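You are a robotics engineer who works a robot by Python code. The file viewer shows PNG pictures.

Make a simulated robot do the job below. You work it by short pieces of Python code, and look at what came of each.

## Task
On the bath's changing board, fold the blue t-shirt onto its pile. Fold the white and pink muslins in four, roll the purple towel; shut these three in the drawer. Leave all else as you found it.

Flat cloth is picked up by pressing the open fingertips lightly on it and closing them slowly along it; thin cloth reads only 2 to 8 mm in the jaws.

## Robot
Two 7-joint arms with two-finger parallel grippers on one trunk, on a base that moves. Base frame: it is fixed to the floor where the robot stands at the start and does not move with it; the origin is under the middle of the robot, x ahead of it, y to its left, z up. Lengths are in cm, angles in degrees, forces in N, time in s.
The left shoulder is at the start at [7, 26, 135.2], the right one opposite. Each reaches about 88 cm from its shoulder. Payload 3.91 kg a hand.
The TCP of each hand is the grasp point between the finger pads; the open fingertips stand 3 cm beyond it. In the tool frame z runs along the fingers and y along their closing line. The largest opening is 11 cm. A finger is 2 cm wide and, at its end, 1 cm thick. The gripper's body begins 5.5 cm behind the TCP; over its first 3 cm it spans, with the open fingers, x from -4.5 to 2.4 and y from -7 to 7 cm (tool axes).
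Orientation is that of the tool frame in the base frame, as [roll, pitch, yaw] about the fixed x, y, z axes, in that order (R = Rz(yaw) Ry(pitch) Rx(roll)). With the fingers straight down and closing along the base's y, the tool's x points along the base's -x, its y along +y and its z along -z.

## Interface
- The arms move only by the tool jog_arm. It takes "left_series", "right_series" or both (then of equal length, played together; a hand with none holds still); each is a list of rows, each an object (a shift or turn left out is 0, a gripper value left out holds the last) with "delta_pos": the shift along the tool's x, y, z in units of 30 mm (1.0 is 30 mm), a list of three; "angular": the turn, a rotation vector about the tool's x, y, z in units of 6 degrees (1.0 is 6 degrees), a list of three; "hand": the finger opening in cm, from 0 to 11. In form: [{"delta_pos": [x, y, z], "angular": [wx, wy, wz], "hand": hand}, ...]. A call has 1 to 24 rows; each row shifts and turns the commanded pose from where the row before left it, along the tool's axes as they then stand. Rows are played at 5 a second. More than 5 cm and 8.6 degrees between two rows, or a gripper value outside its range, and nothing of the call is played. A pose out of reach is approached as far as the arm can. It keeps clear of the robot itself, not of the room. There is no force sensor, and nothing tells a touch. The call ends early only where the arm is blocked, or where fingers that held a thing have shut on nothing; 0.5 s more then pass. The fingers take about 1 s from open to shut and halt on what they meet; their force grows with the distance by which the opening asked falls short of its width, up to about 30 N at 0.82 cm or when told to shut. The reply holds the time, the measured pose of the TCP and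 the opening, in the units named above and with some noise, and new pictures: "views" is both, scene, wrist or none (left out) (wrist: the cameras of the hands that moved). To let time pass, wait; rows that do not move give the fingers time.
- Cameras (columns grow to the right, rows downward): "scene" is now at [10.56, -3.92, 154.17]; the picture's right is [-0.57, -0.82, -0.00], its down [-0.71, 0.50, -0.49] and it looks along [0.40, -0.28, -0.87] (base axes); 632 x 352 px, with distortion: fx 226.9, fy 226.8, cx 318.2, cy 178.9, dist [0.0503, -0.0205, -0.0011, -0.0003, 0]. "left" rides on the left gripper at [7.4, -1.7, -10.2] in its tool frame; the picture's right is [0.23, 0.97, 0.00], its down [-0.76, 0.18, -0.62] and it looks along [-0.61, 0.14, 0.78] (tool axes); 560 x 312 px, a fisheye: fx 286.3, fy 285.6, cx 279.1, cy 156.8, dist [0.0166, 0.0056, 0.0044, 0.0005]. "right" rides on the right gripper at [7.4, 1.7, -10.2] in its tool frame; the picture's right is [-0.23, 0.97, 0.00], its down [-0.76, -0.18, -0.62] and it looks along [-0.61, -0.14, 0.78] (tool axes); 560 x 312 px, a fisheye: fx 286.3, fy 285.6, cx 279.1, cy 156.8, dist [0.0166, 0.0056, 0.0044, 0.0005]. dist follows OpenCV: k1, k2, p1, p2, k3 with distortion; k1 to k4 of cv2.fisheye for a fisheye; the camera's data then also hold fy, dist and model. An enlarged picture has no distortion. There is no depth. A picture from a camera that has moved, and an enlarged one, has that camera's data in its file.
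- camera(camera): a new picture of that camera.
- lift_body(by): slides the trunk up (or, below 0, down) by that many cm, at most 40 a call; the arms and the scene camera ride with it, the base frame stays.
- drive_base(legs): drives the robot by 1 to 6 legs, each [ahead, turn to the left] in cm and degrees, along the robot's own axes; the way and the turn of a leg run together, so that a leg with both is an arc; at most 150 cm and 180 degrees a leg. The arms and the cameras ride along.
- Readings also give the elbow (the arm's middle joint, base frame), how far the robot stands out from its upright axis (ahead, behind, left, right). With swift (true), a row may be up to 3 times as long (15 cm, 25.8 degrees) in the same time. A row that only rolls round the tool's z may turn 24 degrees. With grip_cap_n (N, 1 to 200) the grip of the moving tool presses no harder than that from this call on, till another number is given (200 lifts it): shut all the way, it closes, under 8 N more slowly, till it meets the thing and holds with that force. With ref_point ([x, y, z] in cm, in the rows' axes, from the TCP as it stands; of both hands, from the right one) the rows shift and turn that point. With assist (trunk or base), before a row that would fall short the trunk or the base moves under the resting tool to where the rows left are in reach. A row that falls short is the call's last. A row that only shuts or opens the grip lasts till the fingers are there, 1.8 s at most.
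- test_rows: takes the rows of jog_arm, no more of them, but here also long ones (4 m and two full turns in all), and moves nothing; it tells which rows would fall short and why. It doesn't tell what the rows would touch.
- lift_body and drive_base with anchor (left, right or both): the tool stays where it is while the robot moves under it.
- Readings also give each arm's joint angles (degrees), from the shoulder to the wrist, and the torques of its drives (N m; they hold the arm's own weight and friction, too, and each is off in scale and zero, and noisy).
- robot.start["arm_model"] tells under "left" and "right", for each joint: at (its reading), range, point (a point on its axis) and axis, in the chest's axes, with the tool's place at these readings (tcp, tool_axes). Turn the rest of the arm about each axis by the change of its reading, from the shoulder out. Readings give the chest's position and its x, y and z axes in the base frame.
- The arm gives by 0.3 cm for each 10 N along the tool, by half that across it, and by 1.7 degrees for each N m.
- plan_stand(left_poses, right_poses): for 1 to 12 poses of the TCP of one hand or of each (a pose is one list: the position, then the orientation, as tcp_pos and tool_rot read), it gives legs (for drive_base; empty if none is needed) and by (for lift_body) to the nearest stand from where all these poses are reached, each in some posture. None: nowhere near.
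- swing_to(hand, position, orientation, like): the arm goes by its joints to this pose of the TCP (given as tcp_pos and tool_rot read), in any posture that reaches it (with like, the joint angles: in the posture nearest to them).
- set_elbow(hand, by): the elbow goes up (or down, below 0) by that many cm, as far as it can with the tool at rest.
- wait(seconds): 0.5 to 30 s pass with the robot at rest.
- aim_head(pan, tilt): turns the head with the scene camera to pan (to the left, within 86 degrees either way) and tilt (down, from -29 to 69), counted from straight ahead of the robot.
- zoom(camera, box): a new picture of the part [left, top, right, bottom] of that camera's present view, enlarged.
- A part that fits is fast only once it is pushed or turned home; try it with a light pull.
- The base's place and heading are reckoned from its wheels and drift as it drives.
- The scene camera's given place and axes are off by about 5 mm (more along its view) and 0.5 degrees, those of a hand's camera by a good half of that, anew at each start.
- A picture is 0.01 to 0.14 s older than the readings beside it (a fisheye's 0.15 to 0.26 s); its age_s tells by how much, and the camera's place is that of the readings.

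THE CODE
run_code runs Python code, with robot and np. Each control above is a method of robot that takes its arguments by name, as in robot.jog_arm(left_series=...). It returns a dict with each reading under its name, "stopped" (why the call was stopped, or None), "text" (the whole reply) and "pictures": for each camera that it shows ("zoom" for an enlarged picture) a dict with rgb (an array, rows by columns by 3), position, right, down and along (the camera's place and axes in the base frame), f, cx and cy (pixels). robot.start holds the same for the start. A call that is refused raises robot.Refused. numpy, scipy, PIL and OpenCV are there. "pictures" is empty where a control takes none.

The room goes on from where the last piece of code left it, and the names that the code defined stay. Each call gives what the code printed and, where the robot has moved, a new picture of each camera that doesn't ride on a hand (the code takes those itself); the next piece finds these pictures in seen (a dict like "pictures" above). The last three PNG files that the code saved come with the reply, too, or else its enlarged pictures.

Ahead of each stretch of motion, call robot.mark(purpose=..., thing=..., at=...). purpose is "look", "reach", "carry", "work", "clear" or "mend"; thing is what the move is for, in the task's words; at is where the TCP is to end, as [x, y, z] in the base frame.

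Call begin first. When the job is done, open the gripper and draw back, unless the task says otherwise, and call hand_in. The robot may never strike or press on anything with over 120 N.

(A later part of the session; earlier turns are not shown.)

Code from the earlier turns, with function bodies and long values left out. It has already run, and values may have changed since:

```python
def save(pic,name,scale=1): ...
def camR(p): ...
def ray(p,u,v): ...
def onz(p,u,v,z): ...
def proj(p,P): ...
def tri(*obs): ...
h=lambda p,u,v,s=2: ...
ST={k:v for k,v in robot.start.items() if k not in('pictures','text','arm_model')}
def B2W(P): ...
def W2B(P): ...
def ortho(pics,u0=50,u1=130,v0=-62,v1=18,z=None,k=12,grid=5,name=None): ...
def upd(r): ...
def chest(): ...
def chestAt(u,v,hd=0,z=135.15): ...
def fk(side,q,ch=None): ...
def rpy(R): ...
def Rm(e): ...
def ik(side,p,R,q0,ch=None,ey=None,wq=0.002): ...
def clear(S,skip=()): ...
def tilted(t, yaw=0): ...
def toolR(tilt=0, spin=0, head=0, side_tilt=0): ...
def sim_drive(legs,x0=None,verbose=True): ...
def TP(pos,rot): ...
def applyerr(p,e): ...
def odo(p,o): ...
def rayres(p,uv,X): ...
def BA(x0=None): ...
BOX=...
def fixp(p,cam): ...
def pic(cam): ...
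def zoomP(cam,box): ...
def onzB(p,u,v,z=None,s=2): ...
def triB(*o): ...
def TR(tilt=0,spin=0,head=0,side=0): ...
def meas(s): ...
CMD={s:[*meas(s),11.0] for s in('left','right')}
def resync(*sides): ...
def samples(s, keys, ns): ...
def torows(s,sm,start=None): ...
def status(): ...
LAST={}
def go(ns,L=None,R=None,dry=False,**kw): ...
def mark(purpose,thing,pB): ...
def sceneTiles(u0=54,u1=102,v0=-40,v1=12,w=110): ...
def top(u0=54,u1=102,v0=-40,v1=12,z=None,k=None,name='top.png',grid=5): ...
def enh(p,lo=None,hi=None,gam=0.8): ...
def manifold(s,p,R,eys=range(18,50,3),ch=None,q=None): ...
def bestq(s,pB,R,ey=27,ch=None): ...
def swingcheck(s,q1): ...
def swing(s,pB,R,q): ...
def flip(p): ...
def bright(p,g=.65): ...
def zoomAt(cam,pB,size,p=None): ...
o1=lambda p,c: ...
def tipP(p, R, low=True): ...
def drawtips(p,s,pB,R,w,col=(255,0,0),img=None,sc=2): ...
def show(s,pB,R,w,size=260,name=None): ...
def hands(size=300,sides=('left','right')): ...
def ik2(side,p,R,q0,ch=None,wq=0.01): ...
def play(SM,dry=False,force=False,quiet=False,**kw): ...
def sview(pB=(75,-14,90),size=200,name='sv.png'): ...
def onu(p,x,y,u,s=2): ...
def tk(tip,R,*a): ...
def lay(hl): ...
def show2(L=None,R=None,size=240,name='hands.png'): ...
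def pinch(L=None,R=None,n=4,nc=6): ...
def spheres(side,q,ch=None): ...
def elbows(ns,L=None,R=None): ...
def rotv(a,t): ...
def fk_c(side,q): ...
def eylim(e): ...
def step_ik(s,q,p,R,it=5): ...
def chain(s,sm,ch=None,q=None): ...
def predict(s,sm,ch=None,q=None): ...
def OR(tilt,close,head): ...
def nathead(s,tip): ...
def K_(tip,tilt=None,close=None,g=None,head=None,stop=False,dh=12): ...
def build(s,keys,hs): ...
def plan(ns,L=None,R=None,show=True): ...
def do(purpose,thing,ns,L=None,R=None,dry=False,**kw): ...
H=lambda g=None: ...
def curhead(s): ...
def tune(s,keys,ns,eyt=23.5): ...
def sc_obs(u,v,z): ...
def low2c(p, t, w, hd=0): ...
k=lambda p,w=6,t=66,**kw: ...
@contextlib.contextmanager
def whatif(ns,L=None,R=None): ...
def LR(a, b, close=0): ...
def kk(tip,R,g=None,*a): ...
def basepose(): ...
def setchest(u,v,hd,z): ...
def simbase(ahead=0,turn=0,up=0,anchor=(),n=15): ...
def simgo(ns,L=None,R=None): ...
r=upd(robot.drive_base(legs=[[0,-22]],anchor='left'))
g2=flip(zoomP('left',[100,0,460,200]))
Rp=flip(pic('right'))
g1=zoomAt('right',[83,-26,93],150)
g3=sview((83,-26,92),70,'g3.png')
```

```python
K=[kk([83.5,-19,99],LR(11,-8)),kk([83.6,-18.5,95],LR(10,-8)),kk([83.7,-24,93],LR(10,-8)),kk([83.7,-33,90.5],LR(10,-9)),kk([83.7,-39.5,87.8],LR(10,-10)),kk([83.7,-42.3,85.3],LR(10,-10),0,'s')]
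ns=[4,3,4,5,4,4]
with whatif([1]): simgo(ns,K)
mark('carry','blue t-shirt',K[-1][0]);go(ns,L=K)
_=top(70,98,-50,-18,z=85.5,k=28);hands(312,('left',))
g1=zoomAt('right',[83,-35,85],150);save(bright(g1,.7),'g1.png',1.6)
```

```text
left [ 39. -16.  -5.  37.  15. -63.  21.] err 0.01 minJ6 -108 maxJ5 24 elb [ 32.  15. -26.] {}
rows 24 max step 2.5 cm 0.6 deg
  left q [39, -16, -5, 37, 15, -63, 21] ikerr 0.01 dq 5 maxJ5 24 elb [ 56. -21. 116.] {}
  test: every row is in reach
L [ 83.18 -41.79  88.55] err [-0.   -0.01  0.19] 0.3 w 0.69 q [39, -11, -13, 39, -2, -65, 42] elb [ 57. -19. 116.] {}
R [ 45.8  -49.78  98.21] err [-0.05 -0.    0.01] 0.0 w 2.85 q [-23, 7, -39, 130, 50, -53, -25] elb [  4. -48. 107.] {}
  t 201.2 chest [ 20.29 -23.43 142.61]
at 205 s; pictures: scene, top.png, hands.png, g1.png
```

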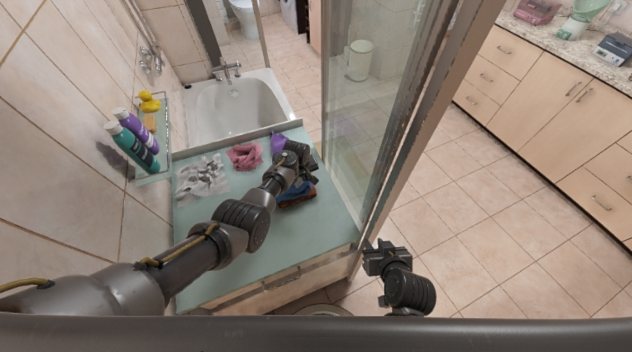

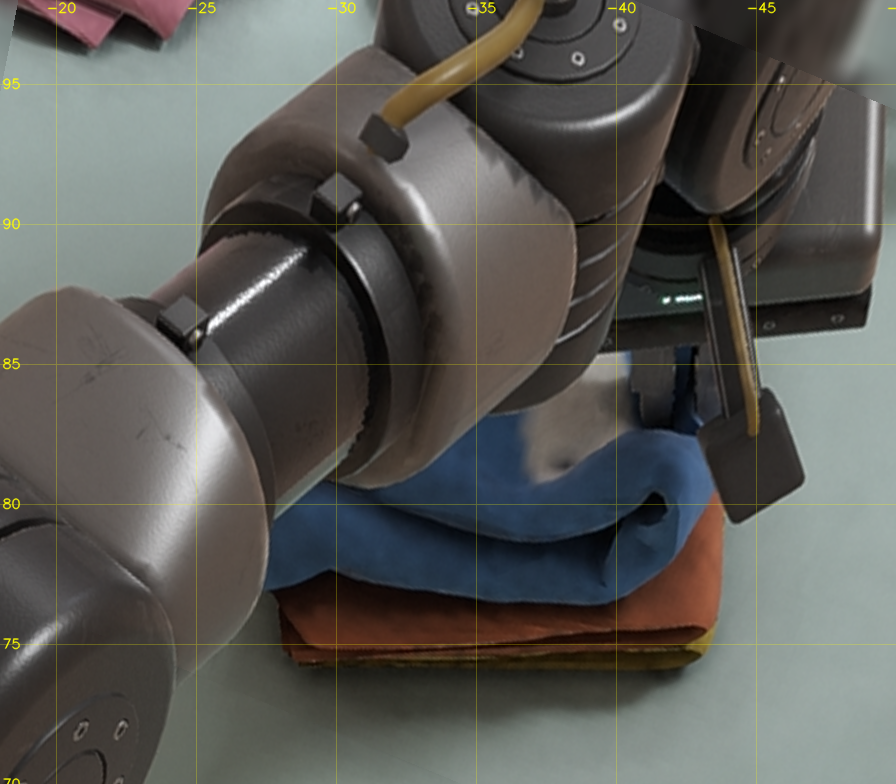

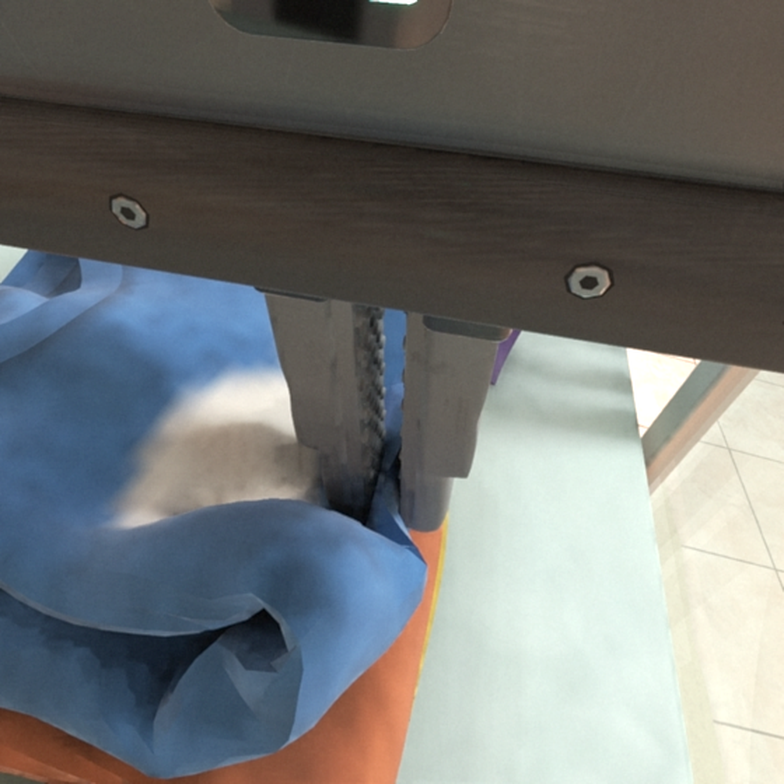

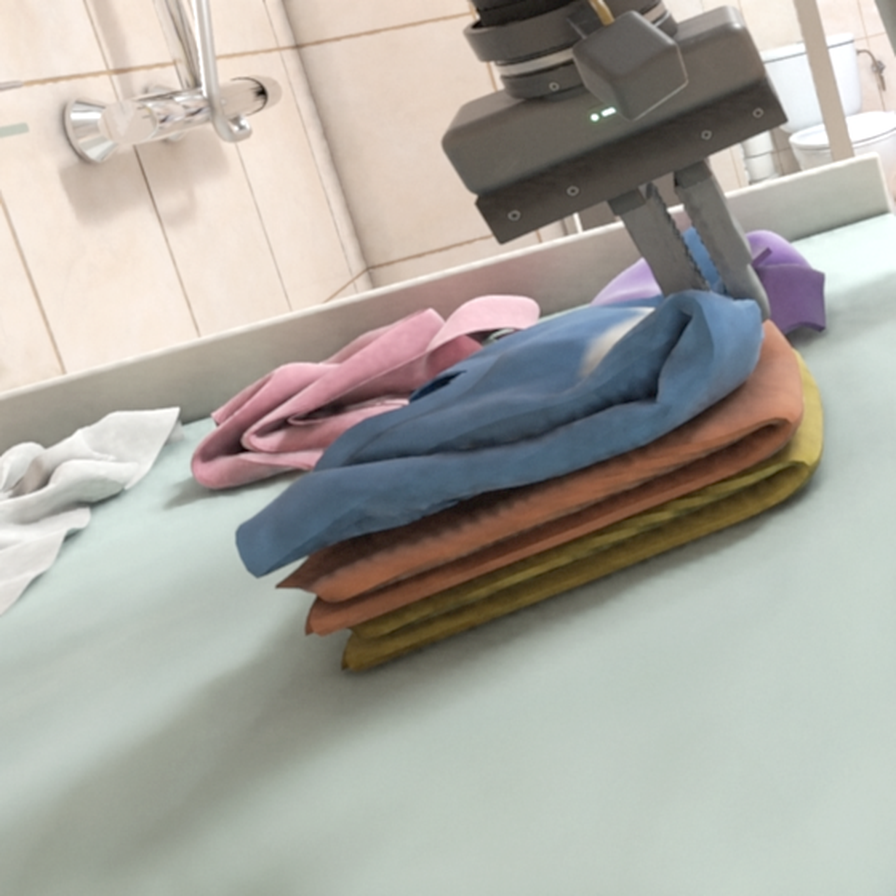

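```python
K=[kk([83.7,-42.3,85.7],LR(10,-10),2.6),kk([83.7,-44.5,86.4],LR(11,-14),2.6),kk([82,-43,90.5],LR(16,-18),3),kk([74,-26,93],LR(25,-20),4),kk([70,-12,91],LR(33,-14),4)]
ns=[3,3,3,7,6]
with whatif([1]): simgo(ns,K)
mark('clear','blue t-shirt',K[-1][0]);go(ns,L=K)
_=top(70,98,-50,-18,z=85.5,k=28)
g1=zoomAt('right',[83,-35,85],130);save(bright(g1,.7),'g1.png',1.6)
```

```text
left [-16.  -5.  15. 120. -22. -68.  28.] err 0.01 minJ6 -80 maxJ5 22 elb [ -1.  23. -37.] {}
rows 22 max step 3.3 cm 2.3 deg
  left q [-16, -5, 15, 120, -22, -68, 28] ikerr 0.01 dq 10 maxJ5 22 elb [ 28.  -2. 106.] {}
  test: every row is in reach
L [ 68.43 -11.36  93.95] err [0.03 0.03 0.01] 0.2 w 3.98 q [-16, -6, 17, 120, -24, -68, 29] elb [ 28.  -2. 106.] {}
R [ 45.82 -49.8   98.19] err [-0.02 -0.03 -0.01] 0.0 w 2.85 q [-23, 7, -39, 130, 50, -53, -25] elb [  4. -48. 107.] {}
  t 209.8 chest [ 20.33 -23.46 142.66]
at 210 s; pictures: scene, top.png, g1.png
```

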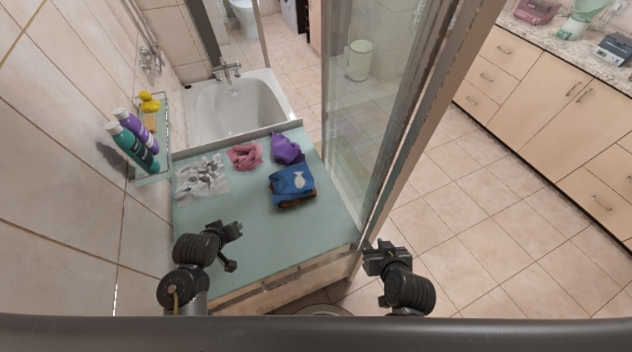

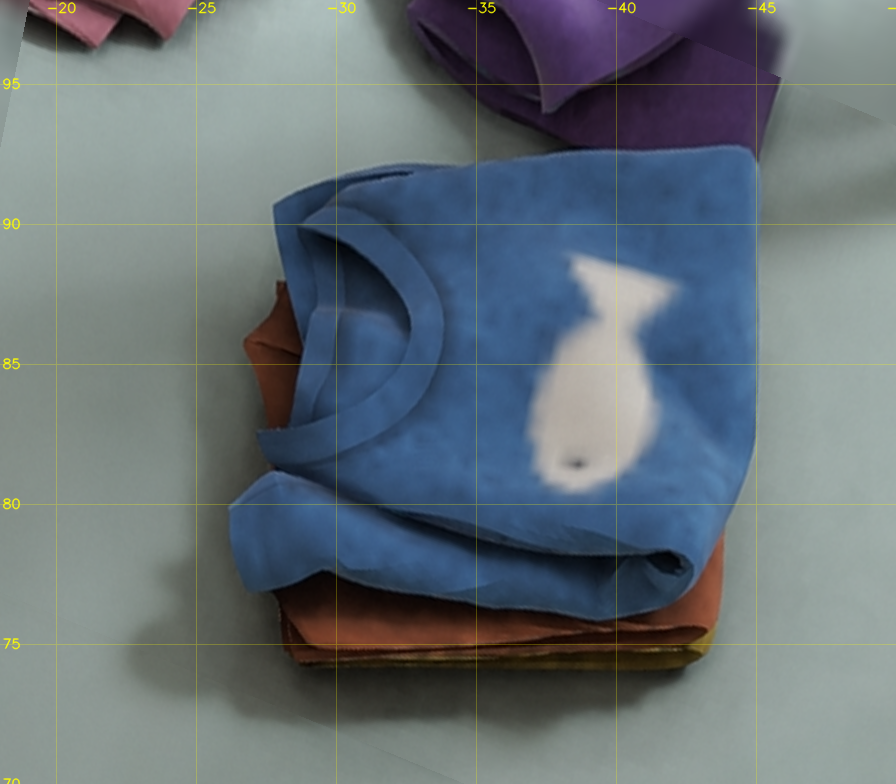

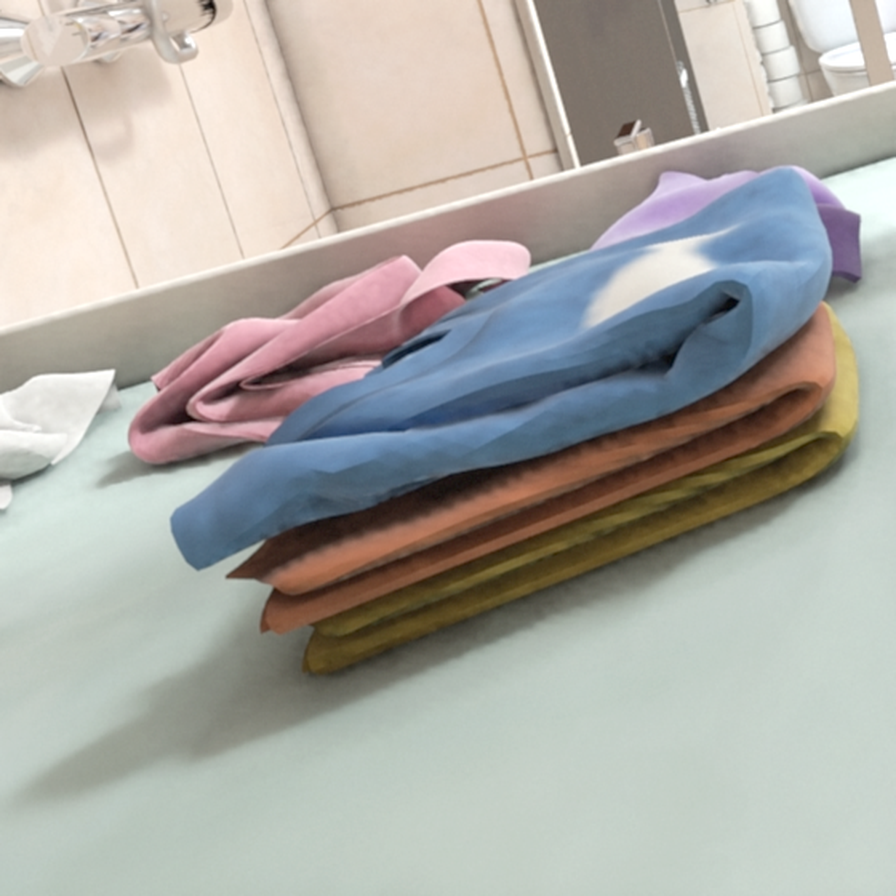

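```python
BOX['pile']=([75.5,-45,79],[92.5,-26,88])
T=sceneTiles(90,120,-14,11);_=ortho(T,88,122,-16,12,z=80,k=30,name='top.png')
L=[K_([81,-10.8,88],36,-8,4),K_([94.2,-10.3,83.2],36,-8,4)]
do('reach','white muslin',[5,6],L)
RLg=CMD['left'][1];gL=tipP([94.7,-10.3,79.9],RLg);show2((gL,RLg,4))
```

```text
L heads [-10, -11]
left ey [24, 28, 30, 30, 31, 32] J5 [-15, 0, 1, -3, -6, -7] {} 0.0
rows 11 max step 2.8 cm 3.3 deg
  left q [17, 8, 9, 66, -7, -48, 11] ikerr 0.00 dq 9 maxJ5 15 elb [ 52.  -2. 108.] {}
  test: every row is in reach
L [ 92.48 -10.12  86.16] err [ 0.   -0.17  0.  ] 0.2 w 3.98 q [17, 9, 8, 66, -7, -48, 12] elb [ 52.  -2. 108.] {}
R [ 45.82 -49.8   98.2 ] err [-0.02 -0.03  0.  ] 0.0 w 2.85 q [-23, 7, -39, 130, 50, -53, -25] elb [  4. -48. 107.] {}
  t 213.1 chest [ 20.32 -23.45 142.66]
at 213 s; pictures: scene, top.png, hands.png
```

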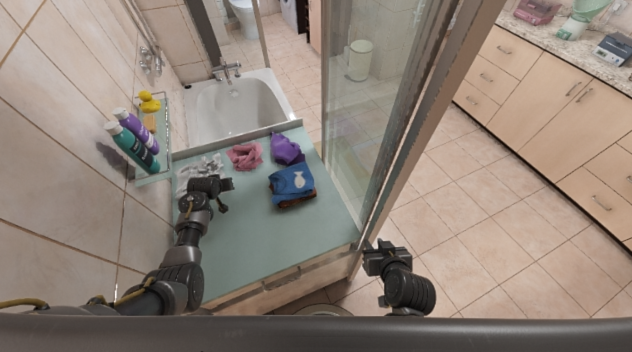

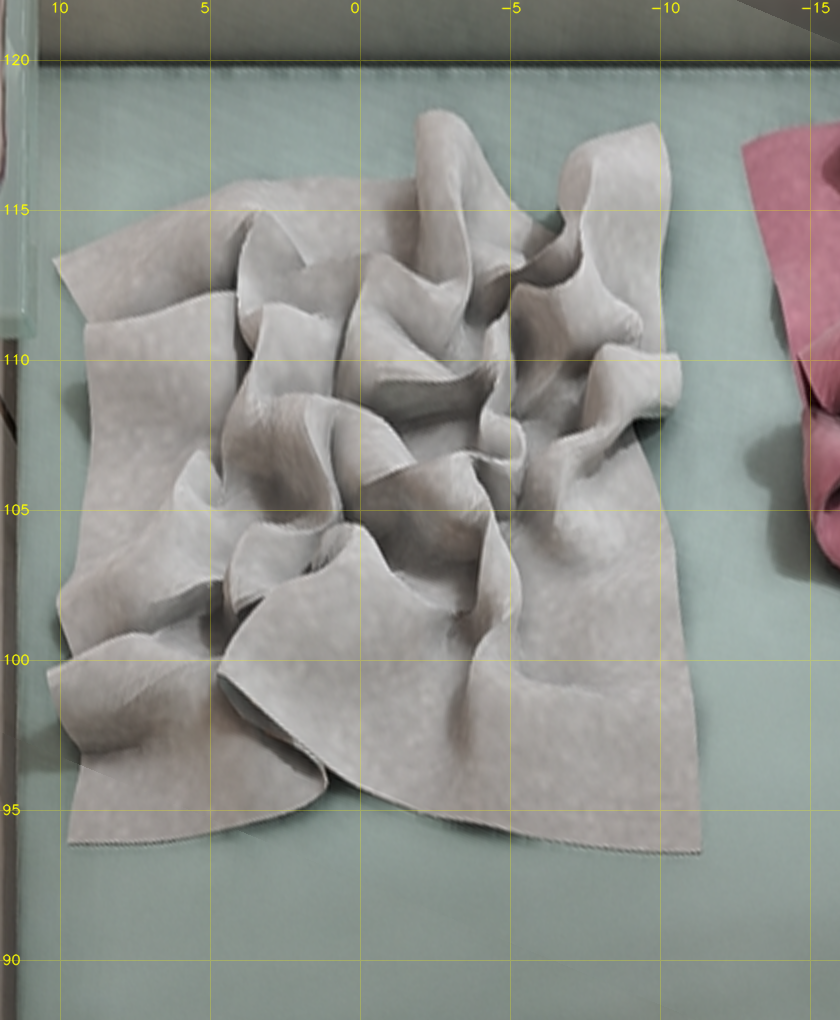

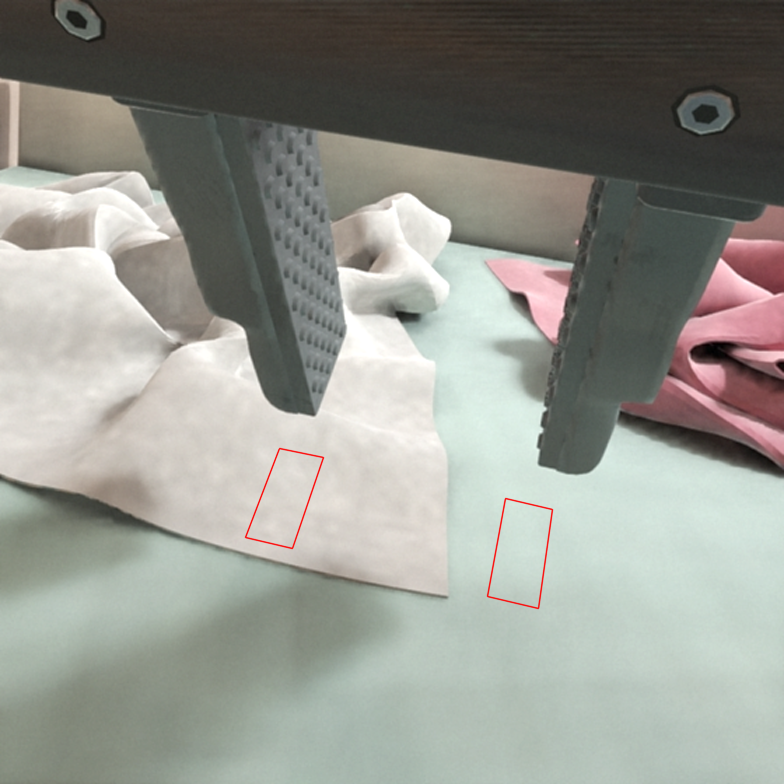

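```python
gL=tipP([94.9,-10.3,79.9],RLg);pinch(L=(gL,RLg,4));hands(240,('left',))
```

```text
L [ 93.23 -10.11  83.15] err [ 0.06 -0.16  0.29] 0.5 w 0.0 q [20, 9, 7, 56, -5, -40, 11] elb [ 53.  -2. 109.] {}
R [ 45.75 -49.8   98.22] err [-0.1  -0.03  0.02] 0.1 w 2.85 q [-23, 7, -39, 130, 50, -53, -25] elb [  4. -48. 107.] {}
  t 221.5 chest [ 20.22 -23.45 142.66]
at 222 s; pictures: scene, hands.png
```

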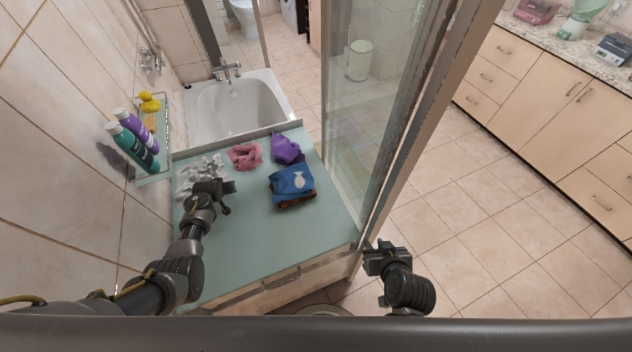

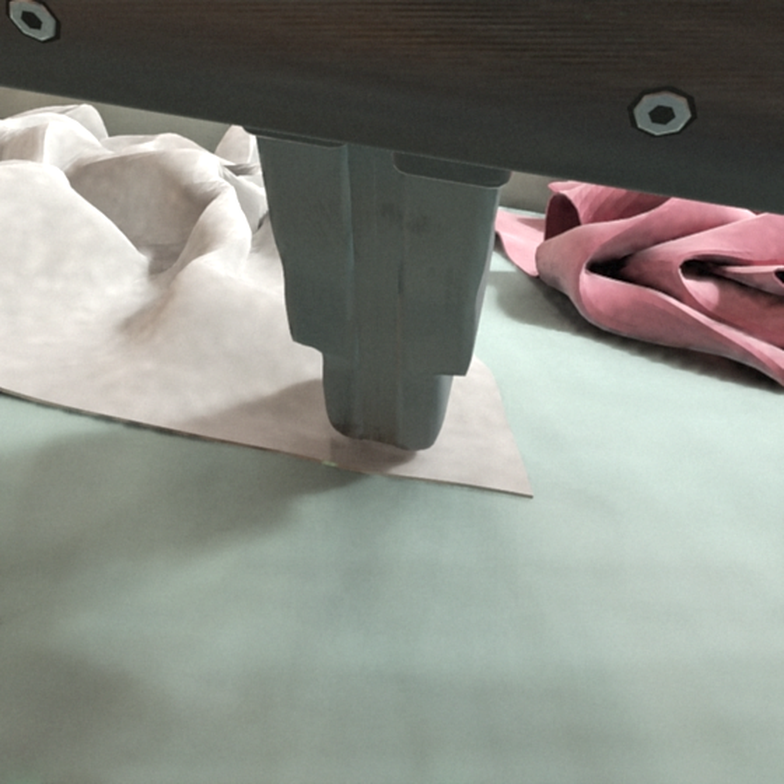

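```python
print(onzB(LAST['left'],533,496,79.9,1.4),onzB(LAST['left'],480,358,79.9,1.4))
L=[K_([94.9,-10.3,81.2],36,-11,0,head=-11),K_([94.9,-10.3,81.2],36,-11,3.6,head=-11),K_([94.9,-10.3,79.9],36,-11,3.6,head=-11,stop=True),H(3.6),H(0),H(0)]
do('mend','white muslin',[2,3,3,1,7,1],L);hands(240,('left',))
```

```text
[ 93.61 -13.15  79.9 ] [ 99.52 -12.65  79.9 ]
L heads [-11, -11, -11]
left ey [33, 33, 33, 33, 33, 33, 33, 33, 33] J5 [-6, -6, -6, -6, -6, -6, -6, -6, -6] {} 0.0
rows 17 max step 0.7 cm 1.7 deg
  left q [20, 10, 6, 55, -6, -40, 9] ikerr 0.00 dq 2 maxJ5 6 elb [ 54.  -2. 109.] {}
  test: every row is in reach
L [ 93.23 -10.12  83.16] err [ 0.06 -0.16  0.3 ] 0.6 w 0.23 q [20, 10, 6, 56, -6, -40, 9] elb [ 54.  -2. 109.] {}
R [ 45.75 -49.81  98.21] err [-0.09 -0.04  0.01] 0.1 w 2.85 q [-23, 7, -39, 130, 50, -53, -25] elb [  4. -48. 107.] {}
  t 226.5 chest [ 20.23 -23.47 142.66]
at 227 s; pictures: scene, hands.png
```

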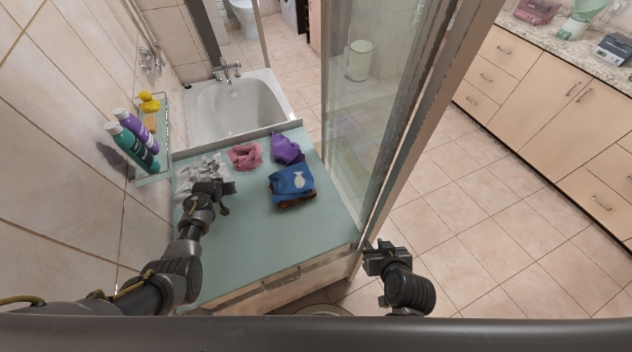

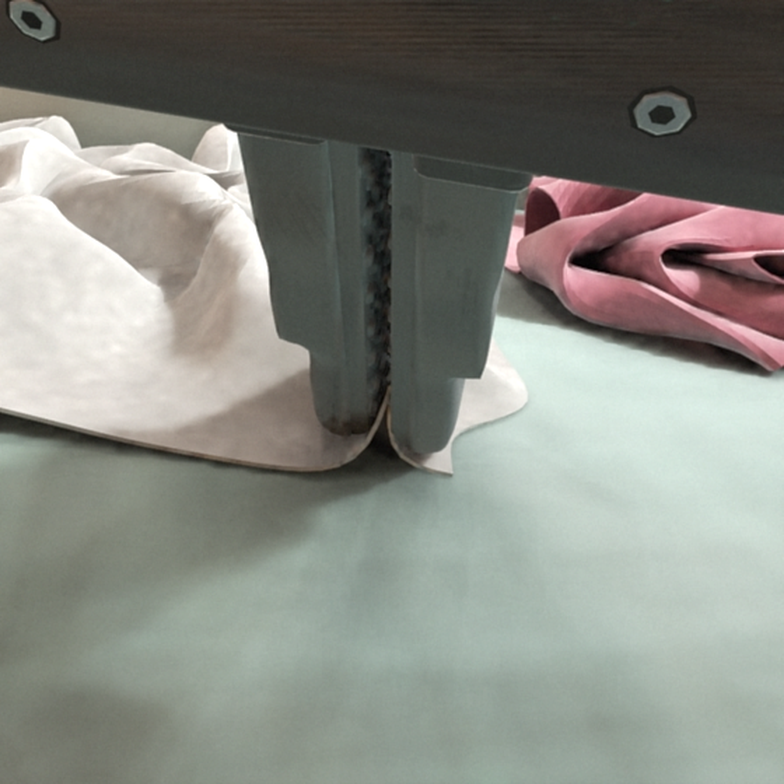

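```python
L=[K_([91,-12,84],36,-12),K_([77,-18,85.5],38,-20),K_([65,-23,81],40,-28,stop=True)]
do('carry','white muslin',[4,7,7],L)
_=top(54,120,-36,12,z=80.3)
```

```text
L heads [-15, -26, -39]
left ey [33, 32, 31, 30, 28, 27, 26, 26, 25] J5 [-6, -8, -9, -10, -11, -10, -10, -9, -9] {} 0.0
rows 18 max step 2.6 cm 1.9 deg
  left q [-19, -1, -4, 100, -9, -42, 5] ikerr 0.00 dq 6 maxJ5 11 elb [ 28.   1. 106.] {}
  test: every row is in reach
L [ 63.51 -21.81  83.9 ] err [-0.   -0.03  0.03] 0.2 w 0.18 q [-19, -1, -5, 100, -9, -43, 6] elb [ 28.   1. 106.] {}
R [ 45.81 -49.81  98.2 ] err [-0.03 -0.03  0.  ] 0.0 w 2.85 q [-23, 7, -39, 130, 50, -53, -25] elb [  4. -48. 107.] {}
  t 231.0 chest [ 20.32 -23.45 142.66]
at 231 s; pictures: scene, top.png
```

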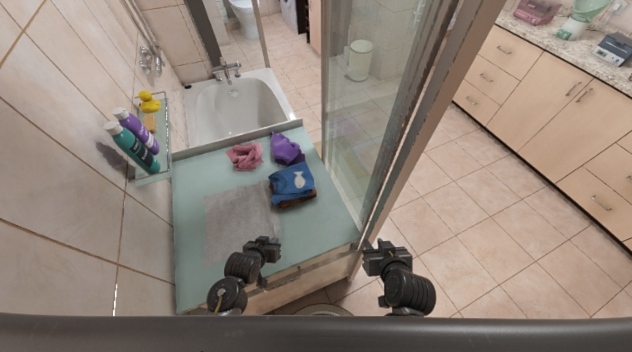

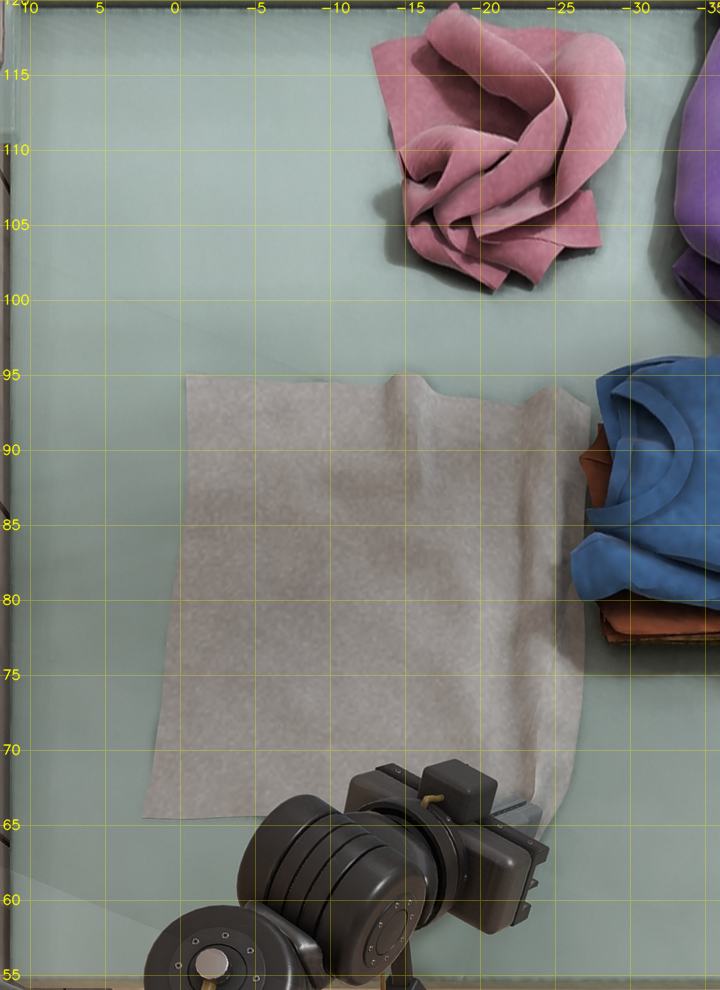

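```python
L=[K_([65,-23,80.6],40,-28,2.6,stop=True),K_([64,-21,85],40,-26,2.8),K_([62,-5,87],42,-8,3)]
do('reach','white muslin',[3,3,7],L)
with whatif([1]): simbase(turn=22,anchor=['left'])
```

```text
L heads [-38, -35, -6]
left ey [25, 25, 25, 25, 25, 25, 25] J5 [-8, -6, -6, -4, 1, 6, 9] {} 0.01
rows 13 max step 2.8 cm 4.1 deg
  left q [-36, -2, 4, 120, 9, -42, 1] ikerr 0.01 dq 5 maxJ5 9 elb [ 18.   4. 110.] {}
  test: every row is in reach
L [60.02 -4.76 89.86] err [0.02 0.02 0.03] 0.3 w 2.9 q [-36, -2, 4, 120, 9, -42, 2] elb [ 18.   5. 110.] {}
R [ 45.81 -49.81  98.2 ] err [-0.03 -0.03  0.  ] 0.0 w 2.85 q [-23, 7, -39, 130, 50, -53, -25] elb [  4. -48. 107.] {}
  t 234.2 chest [ 20.32 -23.45 142.66]
base [ 20.4 -23.2  -0.1 142.7] ikerr 0.0 {'left': [-22, -6, -8, 112, 8, -49, -14]} {('right', 'post'): (2.7, 17)}
at 234 s; pictures: scene
```

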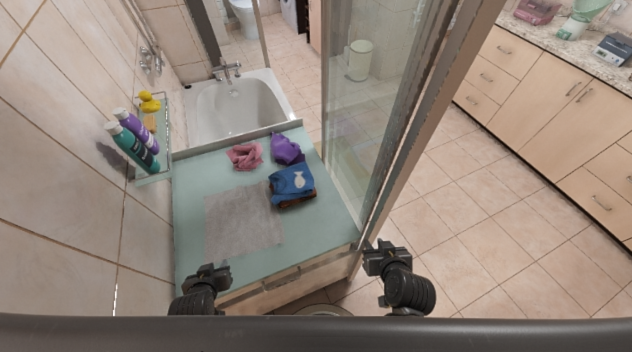

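```python
mark('reach','white muslin',[60,-4.8,90])
r=upd(robot.drive_base(legs=[[0,22]],anchor='left'));print(r['stopped'],ST['robot x, y, heading'],basepose());resync();status()
_=top(53,100,-34,13,z=79.9)
```

```text
None [12.8, -28.04, -16.1] (np.float64(20.11466979000486), np.float64(-23.35554878907935), np.float64(0.09999999999999787))
L [59.96 -4.72 89.82] err [0. 0. 0.] 0.0 w 2.9 q [-22, -5, -8, 112, 8, -49, -13] elb [ 16.  -1. 106.] {}
R [ 53.92 -38.28  98.22] err [0. 0. 0.] 0.0 w 2.85 q [-23, 7, -39, 130, 50, -53, -25] elb [ 15. -52. 107.] {}
  t 238.3 chest [ 20.33 -23.48 142.66]
at 238 s; pictures: scene, top.png
```

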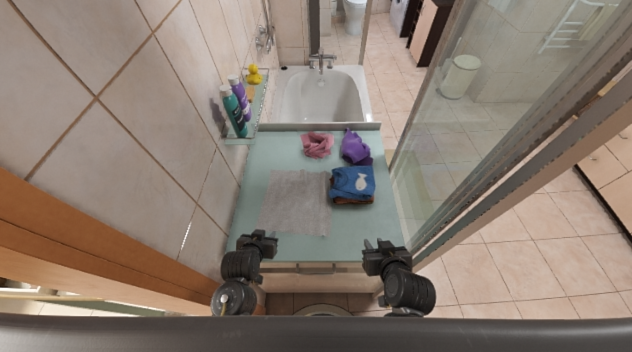

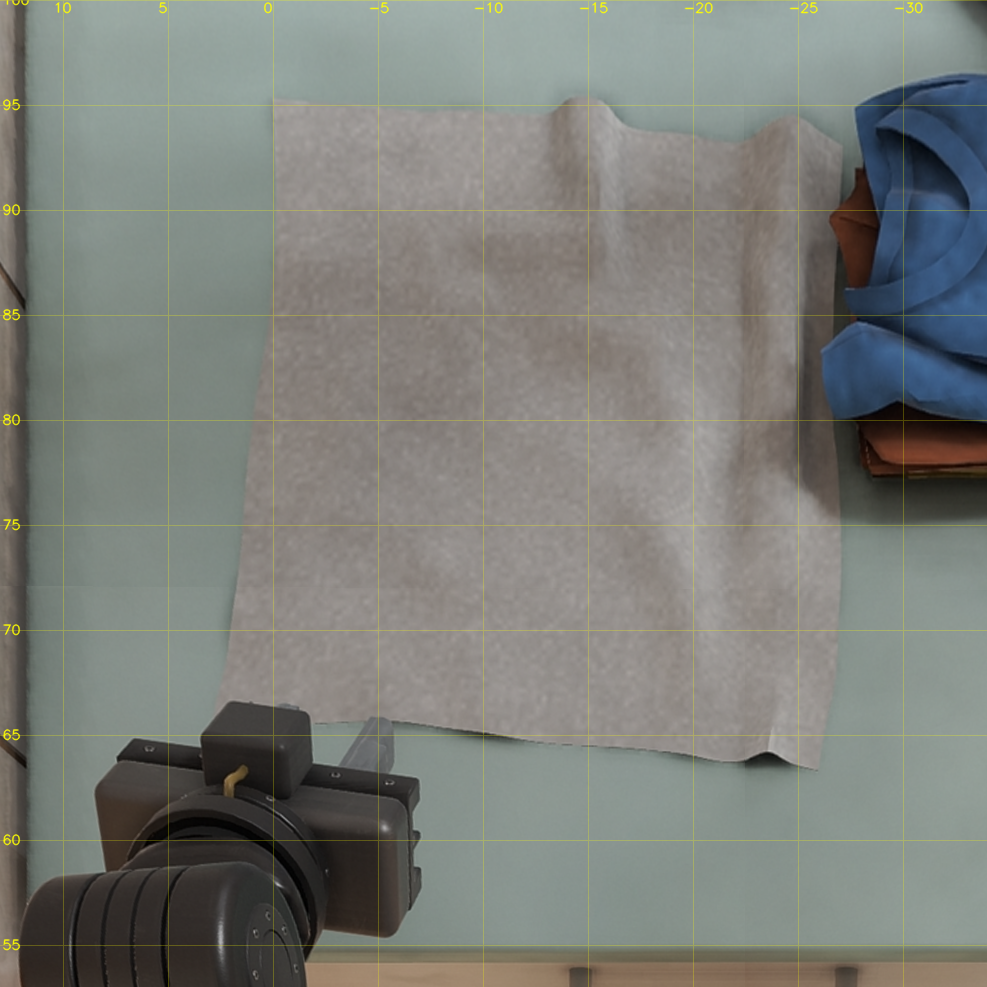

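```python
L=[K_([64,-2,86],38,-4,3),K_([66.6,0.2,82.6],35,-2,3,head=-2)]
R=[K_([60,-31,88],42,8,3),K_([64.5,-23.5,82.6],35,14,3,head=14)]
do('reach','white muslin',[5,5],L,R)
RLg=OR(35,-2,-2);RRg=OR(35,14,14);gL=tipP([66.9,0.2,79.9],RLg);gR=tipP([64.8,-23.5,79.9],RRg);show2((gL,RLg,3),(gR,RRg,3),size=200)
```

```text
L heads [-4, -2]
R heads [16, 14]
left ey [23, 23, 23, 24, 24] J5 [7, 7, 6, 4, 3] {} 0.01
right ey [29, 30, 28, 25, 22] J5 [48, 41, 34, 34, 35] {} 0.0
rows 10 max step 2.5 cm 2.4 deg
  left q [-11, -3, 0, 100, 2, -54, -5] ikerr 0.01 dq 2 maxJ5 7 elb [ 23.   0. 105.] {}
  right q [-1, -4, -45, 87, 35, -52, -5] ikerr 0.00 dq 6 maxJ5 48 elb [ 28. -45. 105.] {}
  test: every row is in reach
L [64.84  0.29 85.59] err [-0.04  0.03  0.02] 0.3 w 2.9 q [-11, -3, 0, 100, 2, -54, -6] elb [ 23.   0. 105.] {}
R [ 62.85 -23.85  85.56] err [ 0.02  0.06 -0.01] 0.2 w 2.85 q [-2, -5, -44, 87, 35, -51, -6] elb [ 28. -44. 105.] {}
  t 240.7 chest [ 20.33 -23.42 142.66]
at 241 s; pictures: scene, hands.png
```

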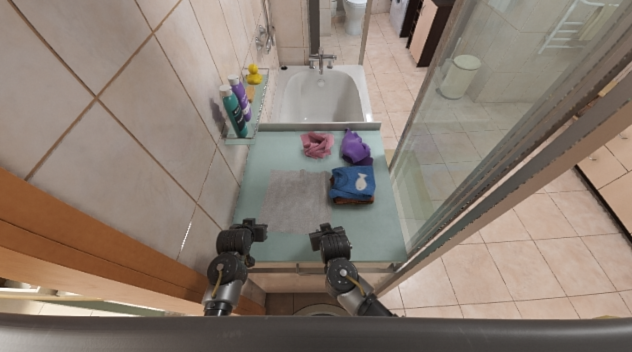

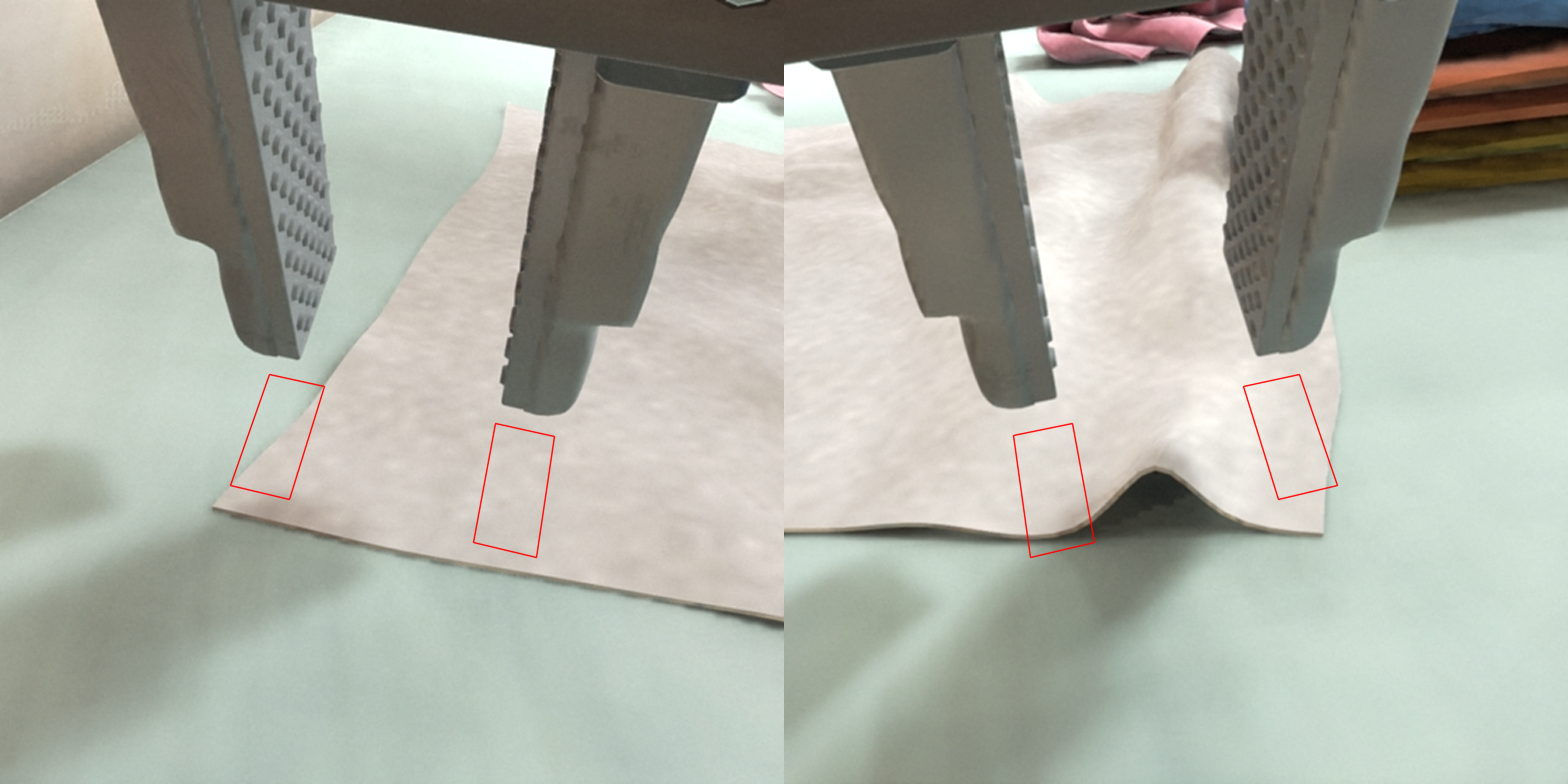

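```python
import inspect
status()
gR=tipP([65.15,-23.5,79.9],RRg)
gL=tipP([66.9,0.0,79.9],RLg)
show2((gL,RLg,3),(gR,RRg,3),14)
top(50,122,-56,14)
```

```text
L [64.84  0.29 85.59] err [-0.04  0.03  0.02] 0.3 w 2.9 q [-11, -3, 0, 100, 2, -54, -6] elb [ 23.   0. 105.] {}
R [ 62.85 -23.85  85.56] err [ 0.02  0.06 -0.01] 0.2 w 2.85 q [-2, -5, -44, 87, 35, -51, -6] elb [ 28. -44. 105.] {}
  t 240.7 chest [ 20.33 -23.42 142.66]
at 241 s; pictures: hands.png, top.png
```

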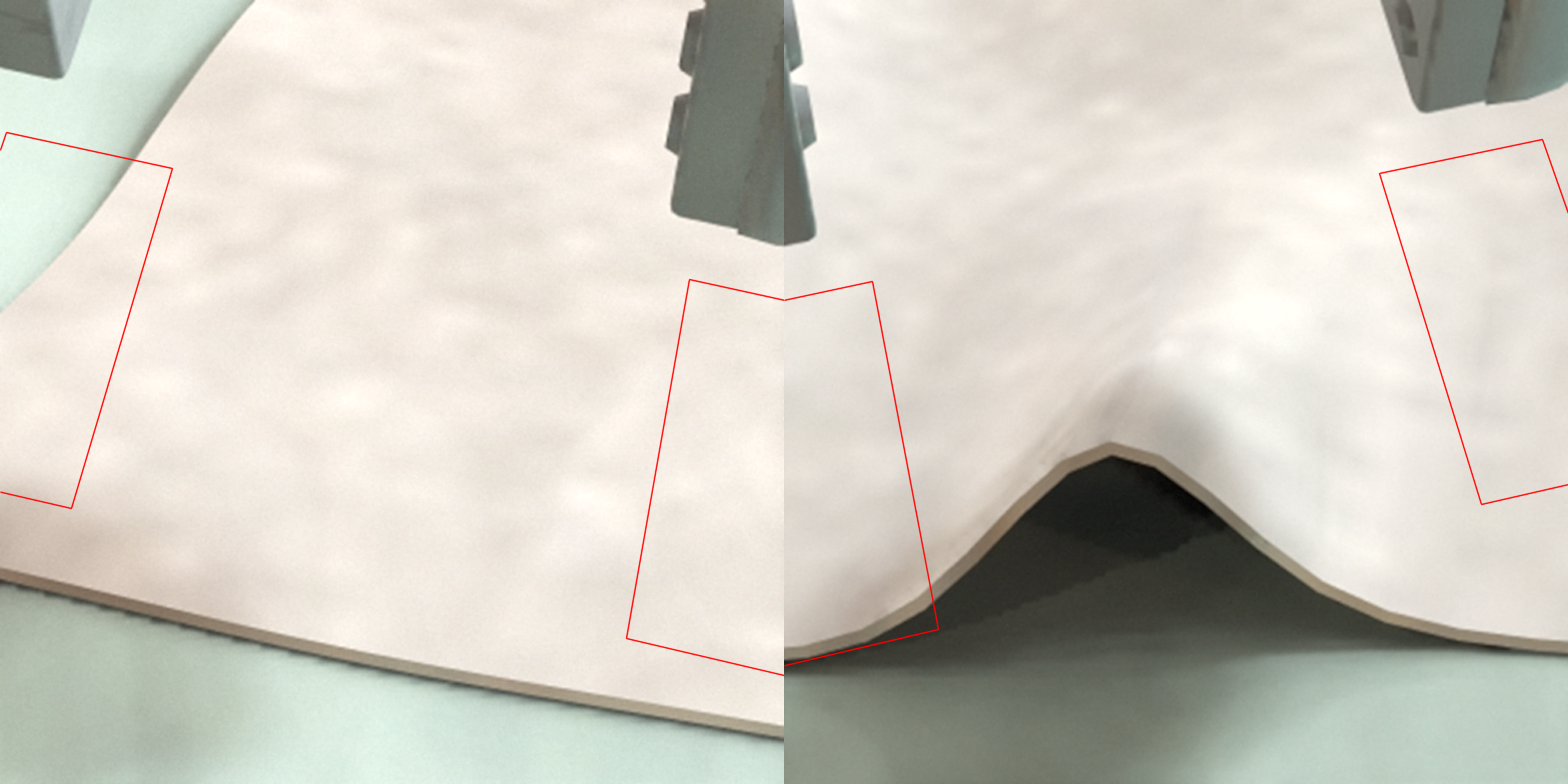

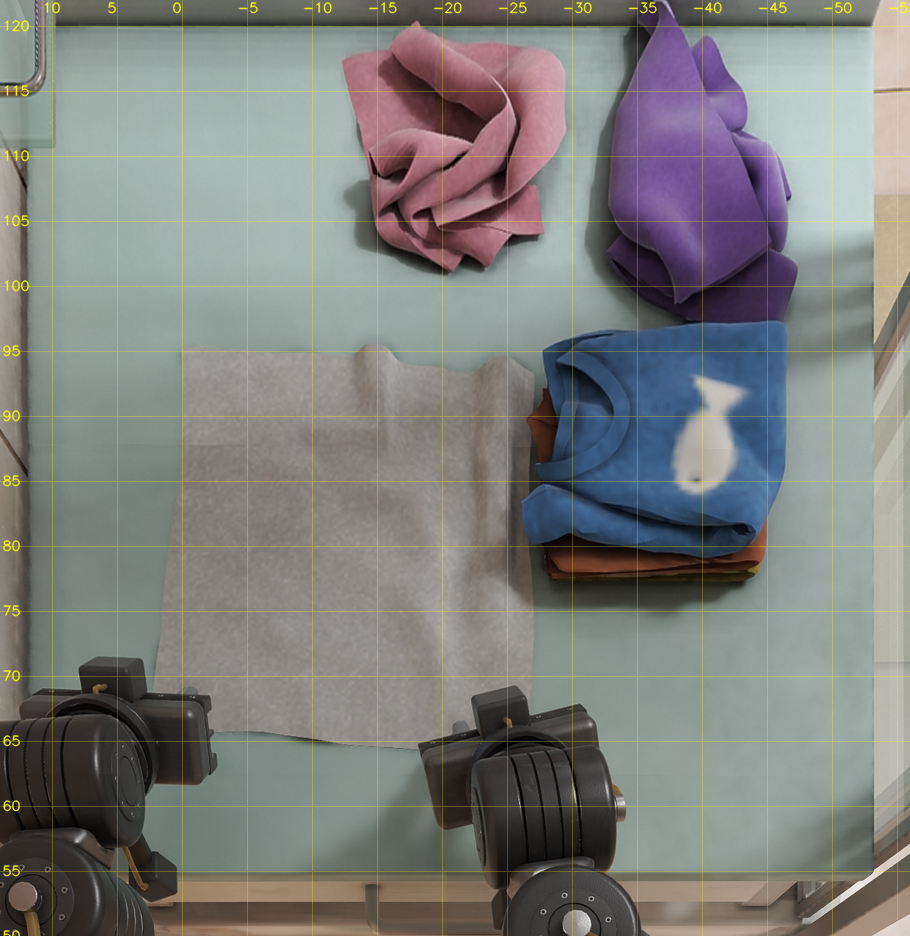

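```python
gR=tipP([65.0,-23.5,79.9],RRg)
gL=tipP([66.9,0.0,79.9],RLg)
show2((gL,RLg,3),(gR,RRg,3),200)
print(BOX)
```

```text
{'wall': ([41, 11.8, 0], [200, 28, 250]), 'post': ([52.4, -58.5, 0], [56, -54.8, 250]), 'glass': ([56, -58, 0], [100, -54.3, 250]), 'board': ([55, -53.5, 0], [120, 11.5, 79.7]), 'handle': ([52, -28.5, 70], [56, -13.5, 71.5]), 'pile': ([75.5, -45, 79], [92.5, -26, 88]), 'shelf': ([91, 0.5, 99], [135, 12, 104.5]), 'rail': ([120, -54, 79], [122, 12, 85]), 'bottles': ([93, 3, 99], [115, 12, 121])}
at 241 s; pictures: hands.png
```

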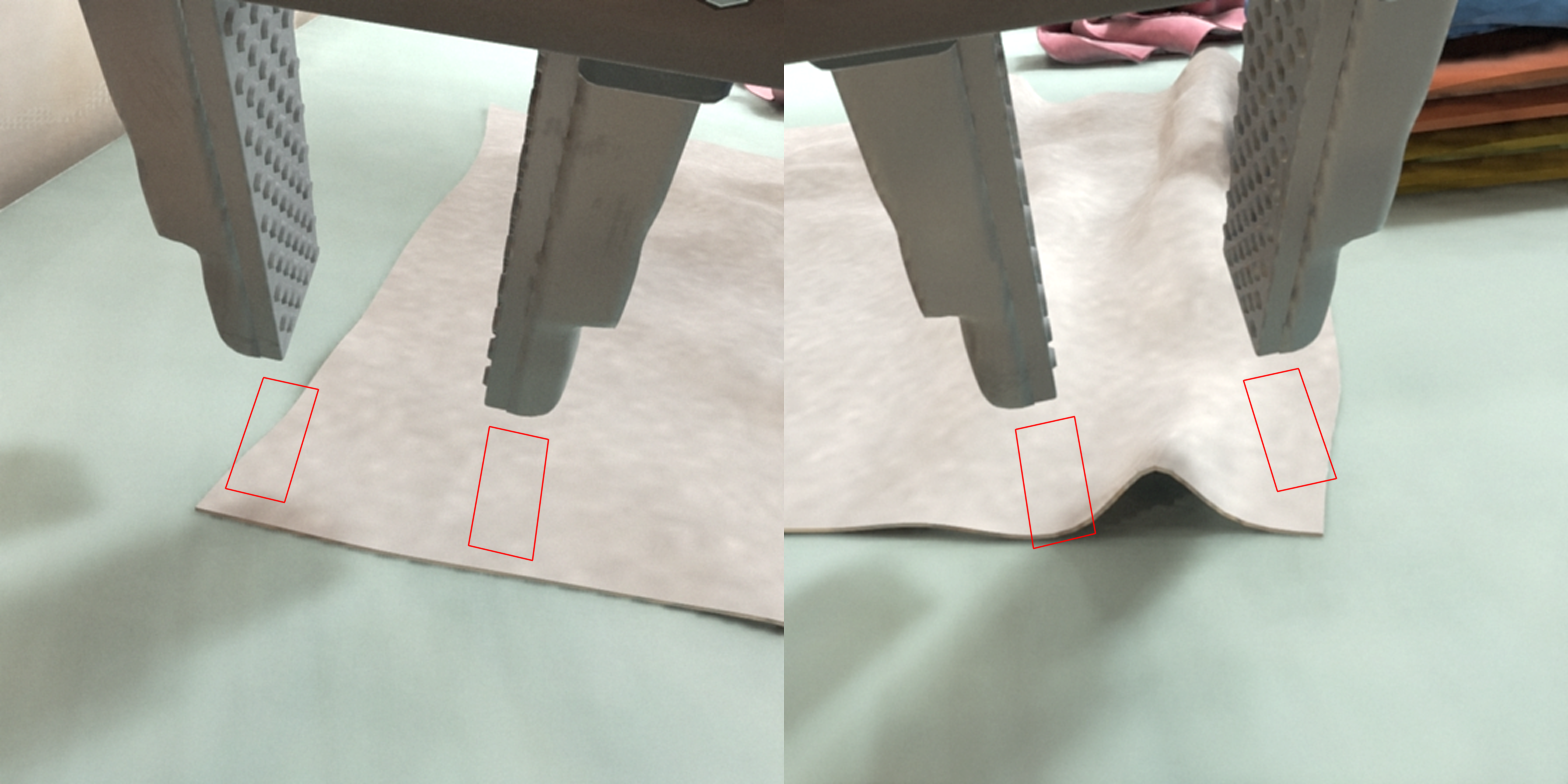

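```python
def pinch2(L=None,R=None,n=4,nc=6):
    # each: (TCP,R,w,shiftB) the hand shifts by shiftB while it closes
    K={}
    for s,a in(('L',L),('R',R)):
        if a is not None:
            sh=np.array(a[3],float) if len(a)>3 else np.zeros(3)
            K[s]=[(a[0],a[1],a[2],'s'),(None,None,a[2],'s'),(np.array(a[0])+sh,None,0,'s'),(None,None,0)]
    return go([n,1,nc,2],quiet=True,**K)
def yB(R): 
    y=W2B(R[:,1]);return y*np.sign(y[1])
RLg=OR(40,-2,-2);RRg=OR(40,13,13)
gL=tipP([67.0,-0.1,79.9],RLg);gR=tipP([65.45,-23.5,79.9],RRg)
print(yB(RLg),yB(RRg))
mark('reach','white muslin',gR)
pinch2(L=(gL,RLg,3,-1.2*yB(RLg)),R=(gR,RRg,3,1.0*yB(RRg)))
hands(220)
```

```text
[0.03 1.   0.  ] [-0.22  0.97  0.  ]
L [65.03 -1.29 83.07] err [ 0.   -0.06  0.29] 0.4 w 0.18 q [-12, -4, -2, 93, 3, -41, -6] elb [ 23.  -0. 105.] {}
R [ 63.35 -22.88  83.06] err [0.   0.07 0.28] 0.5 w 0.18 q [-2, -6, -44, 79, 32, -40, -1] elb [ 28. -43. 105.] {}
  t 244.5 chest [ 20.18 -23.48 142.66]
at 245 s; pictures: scene, hands.png
```

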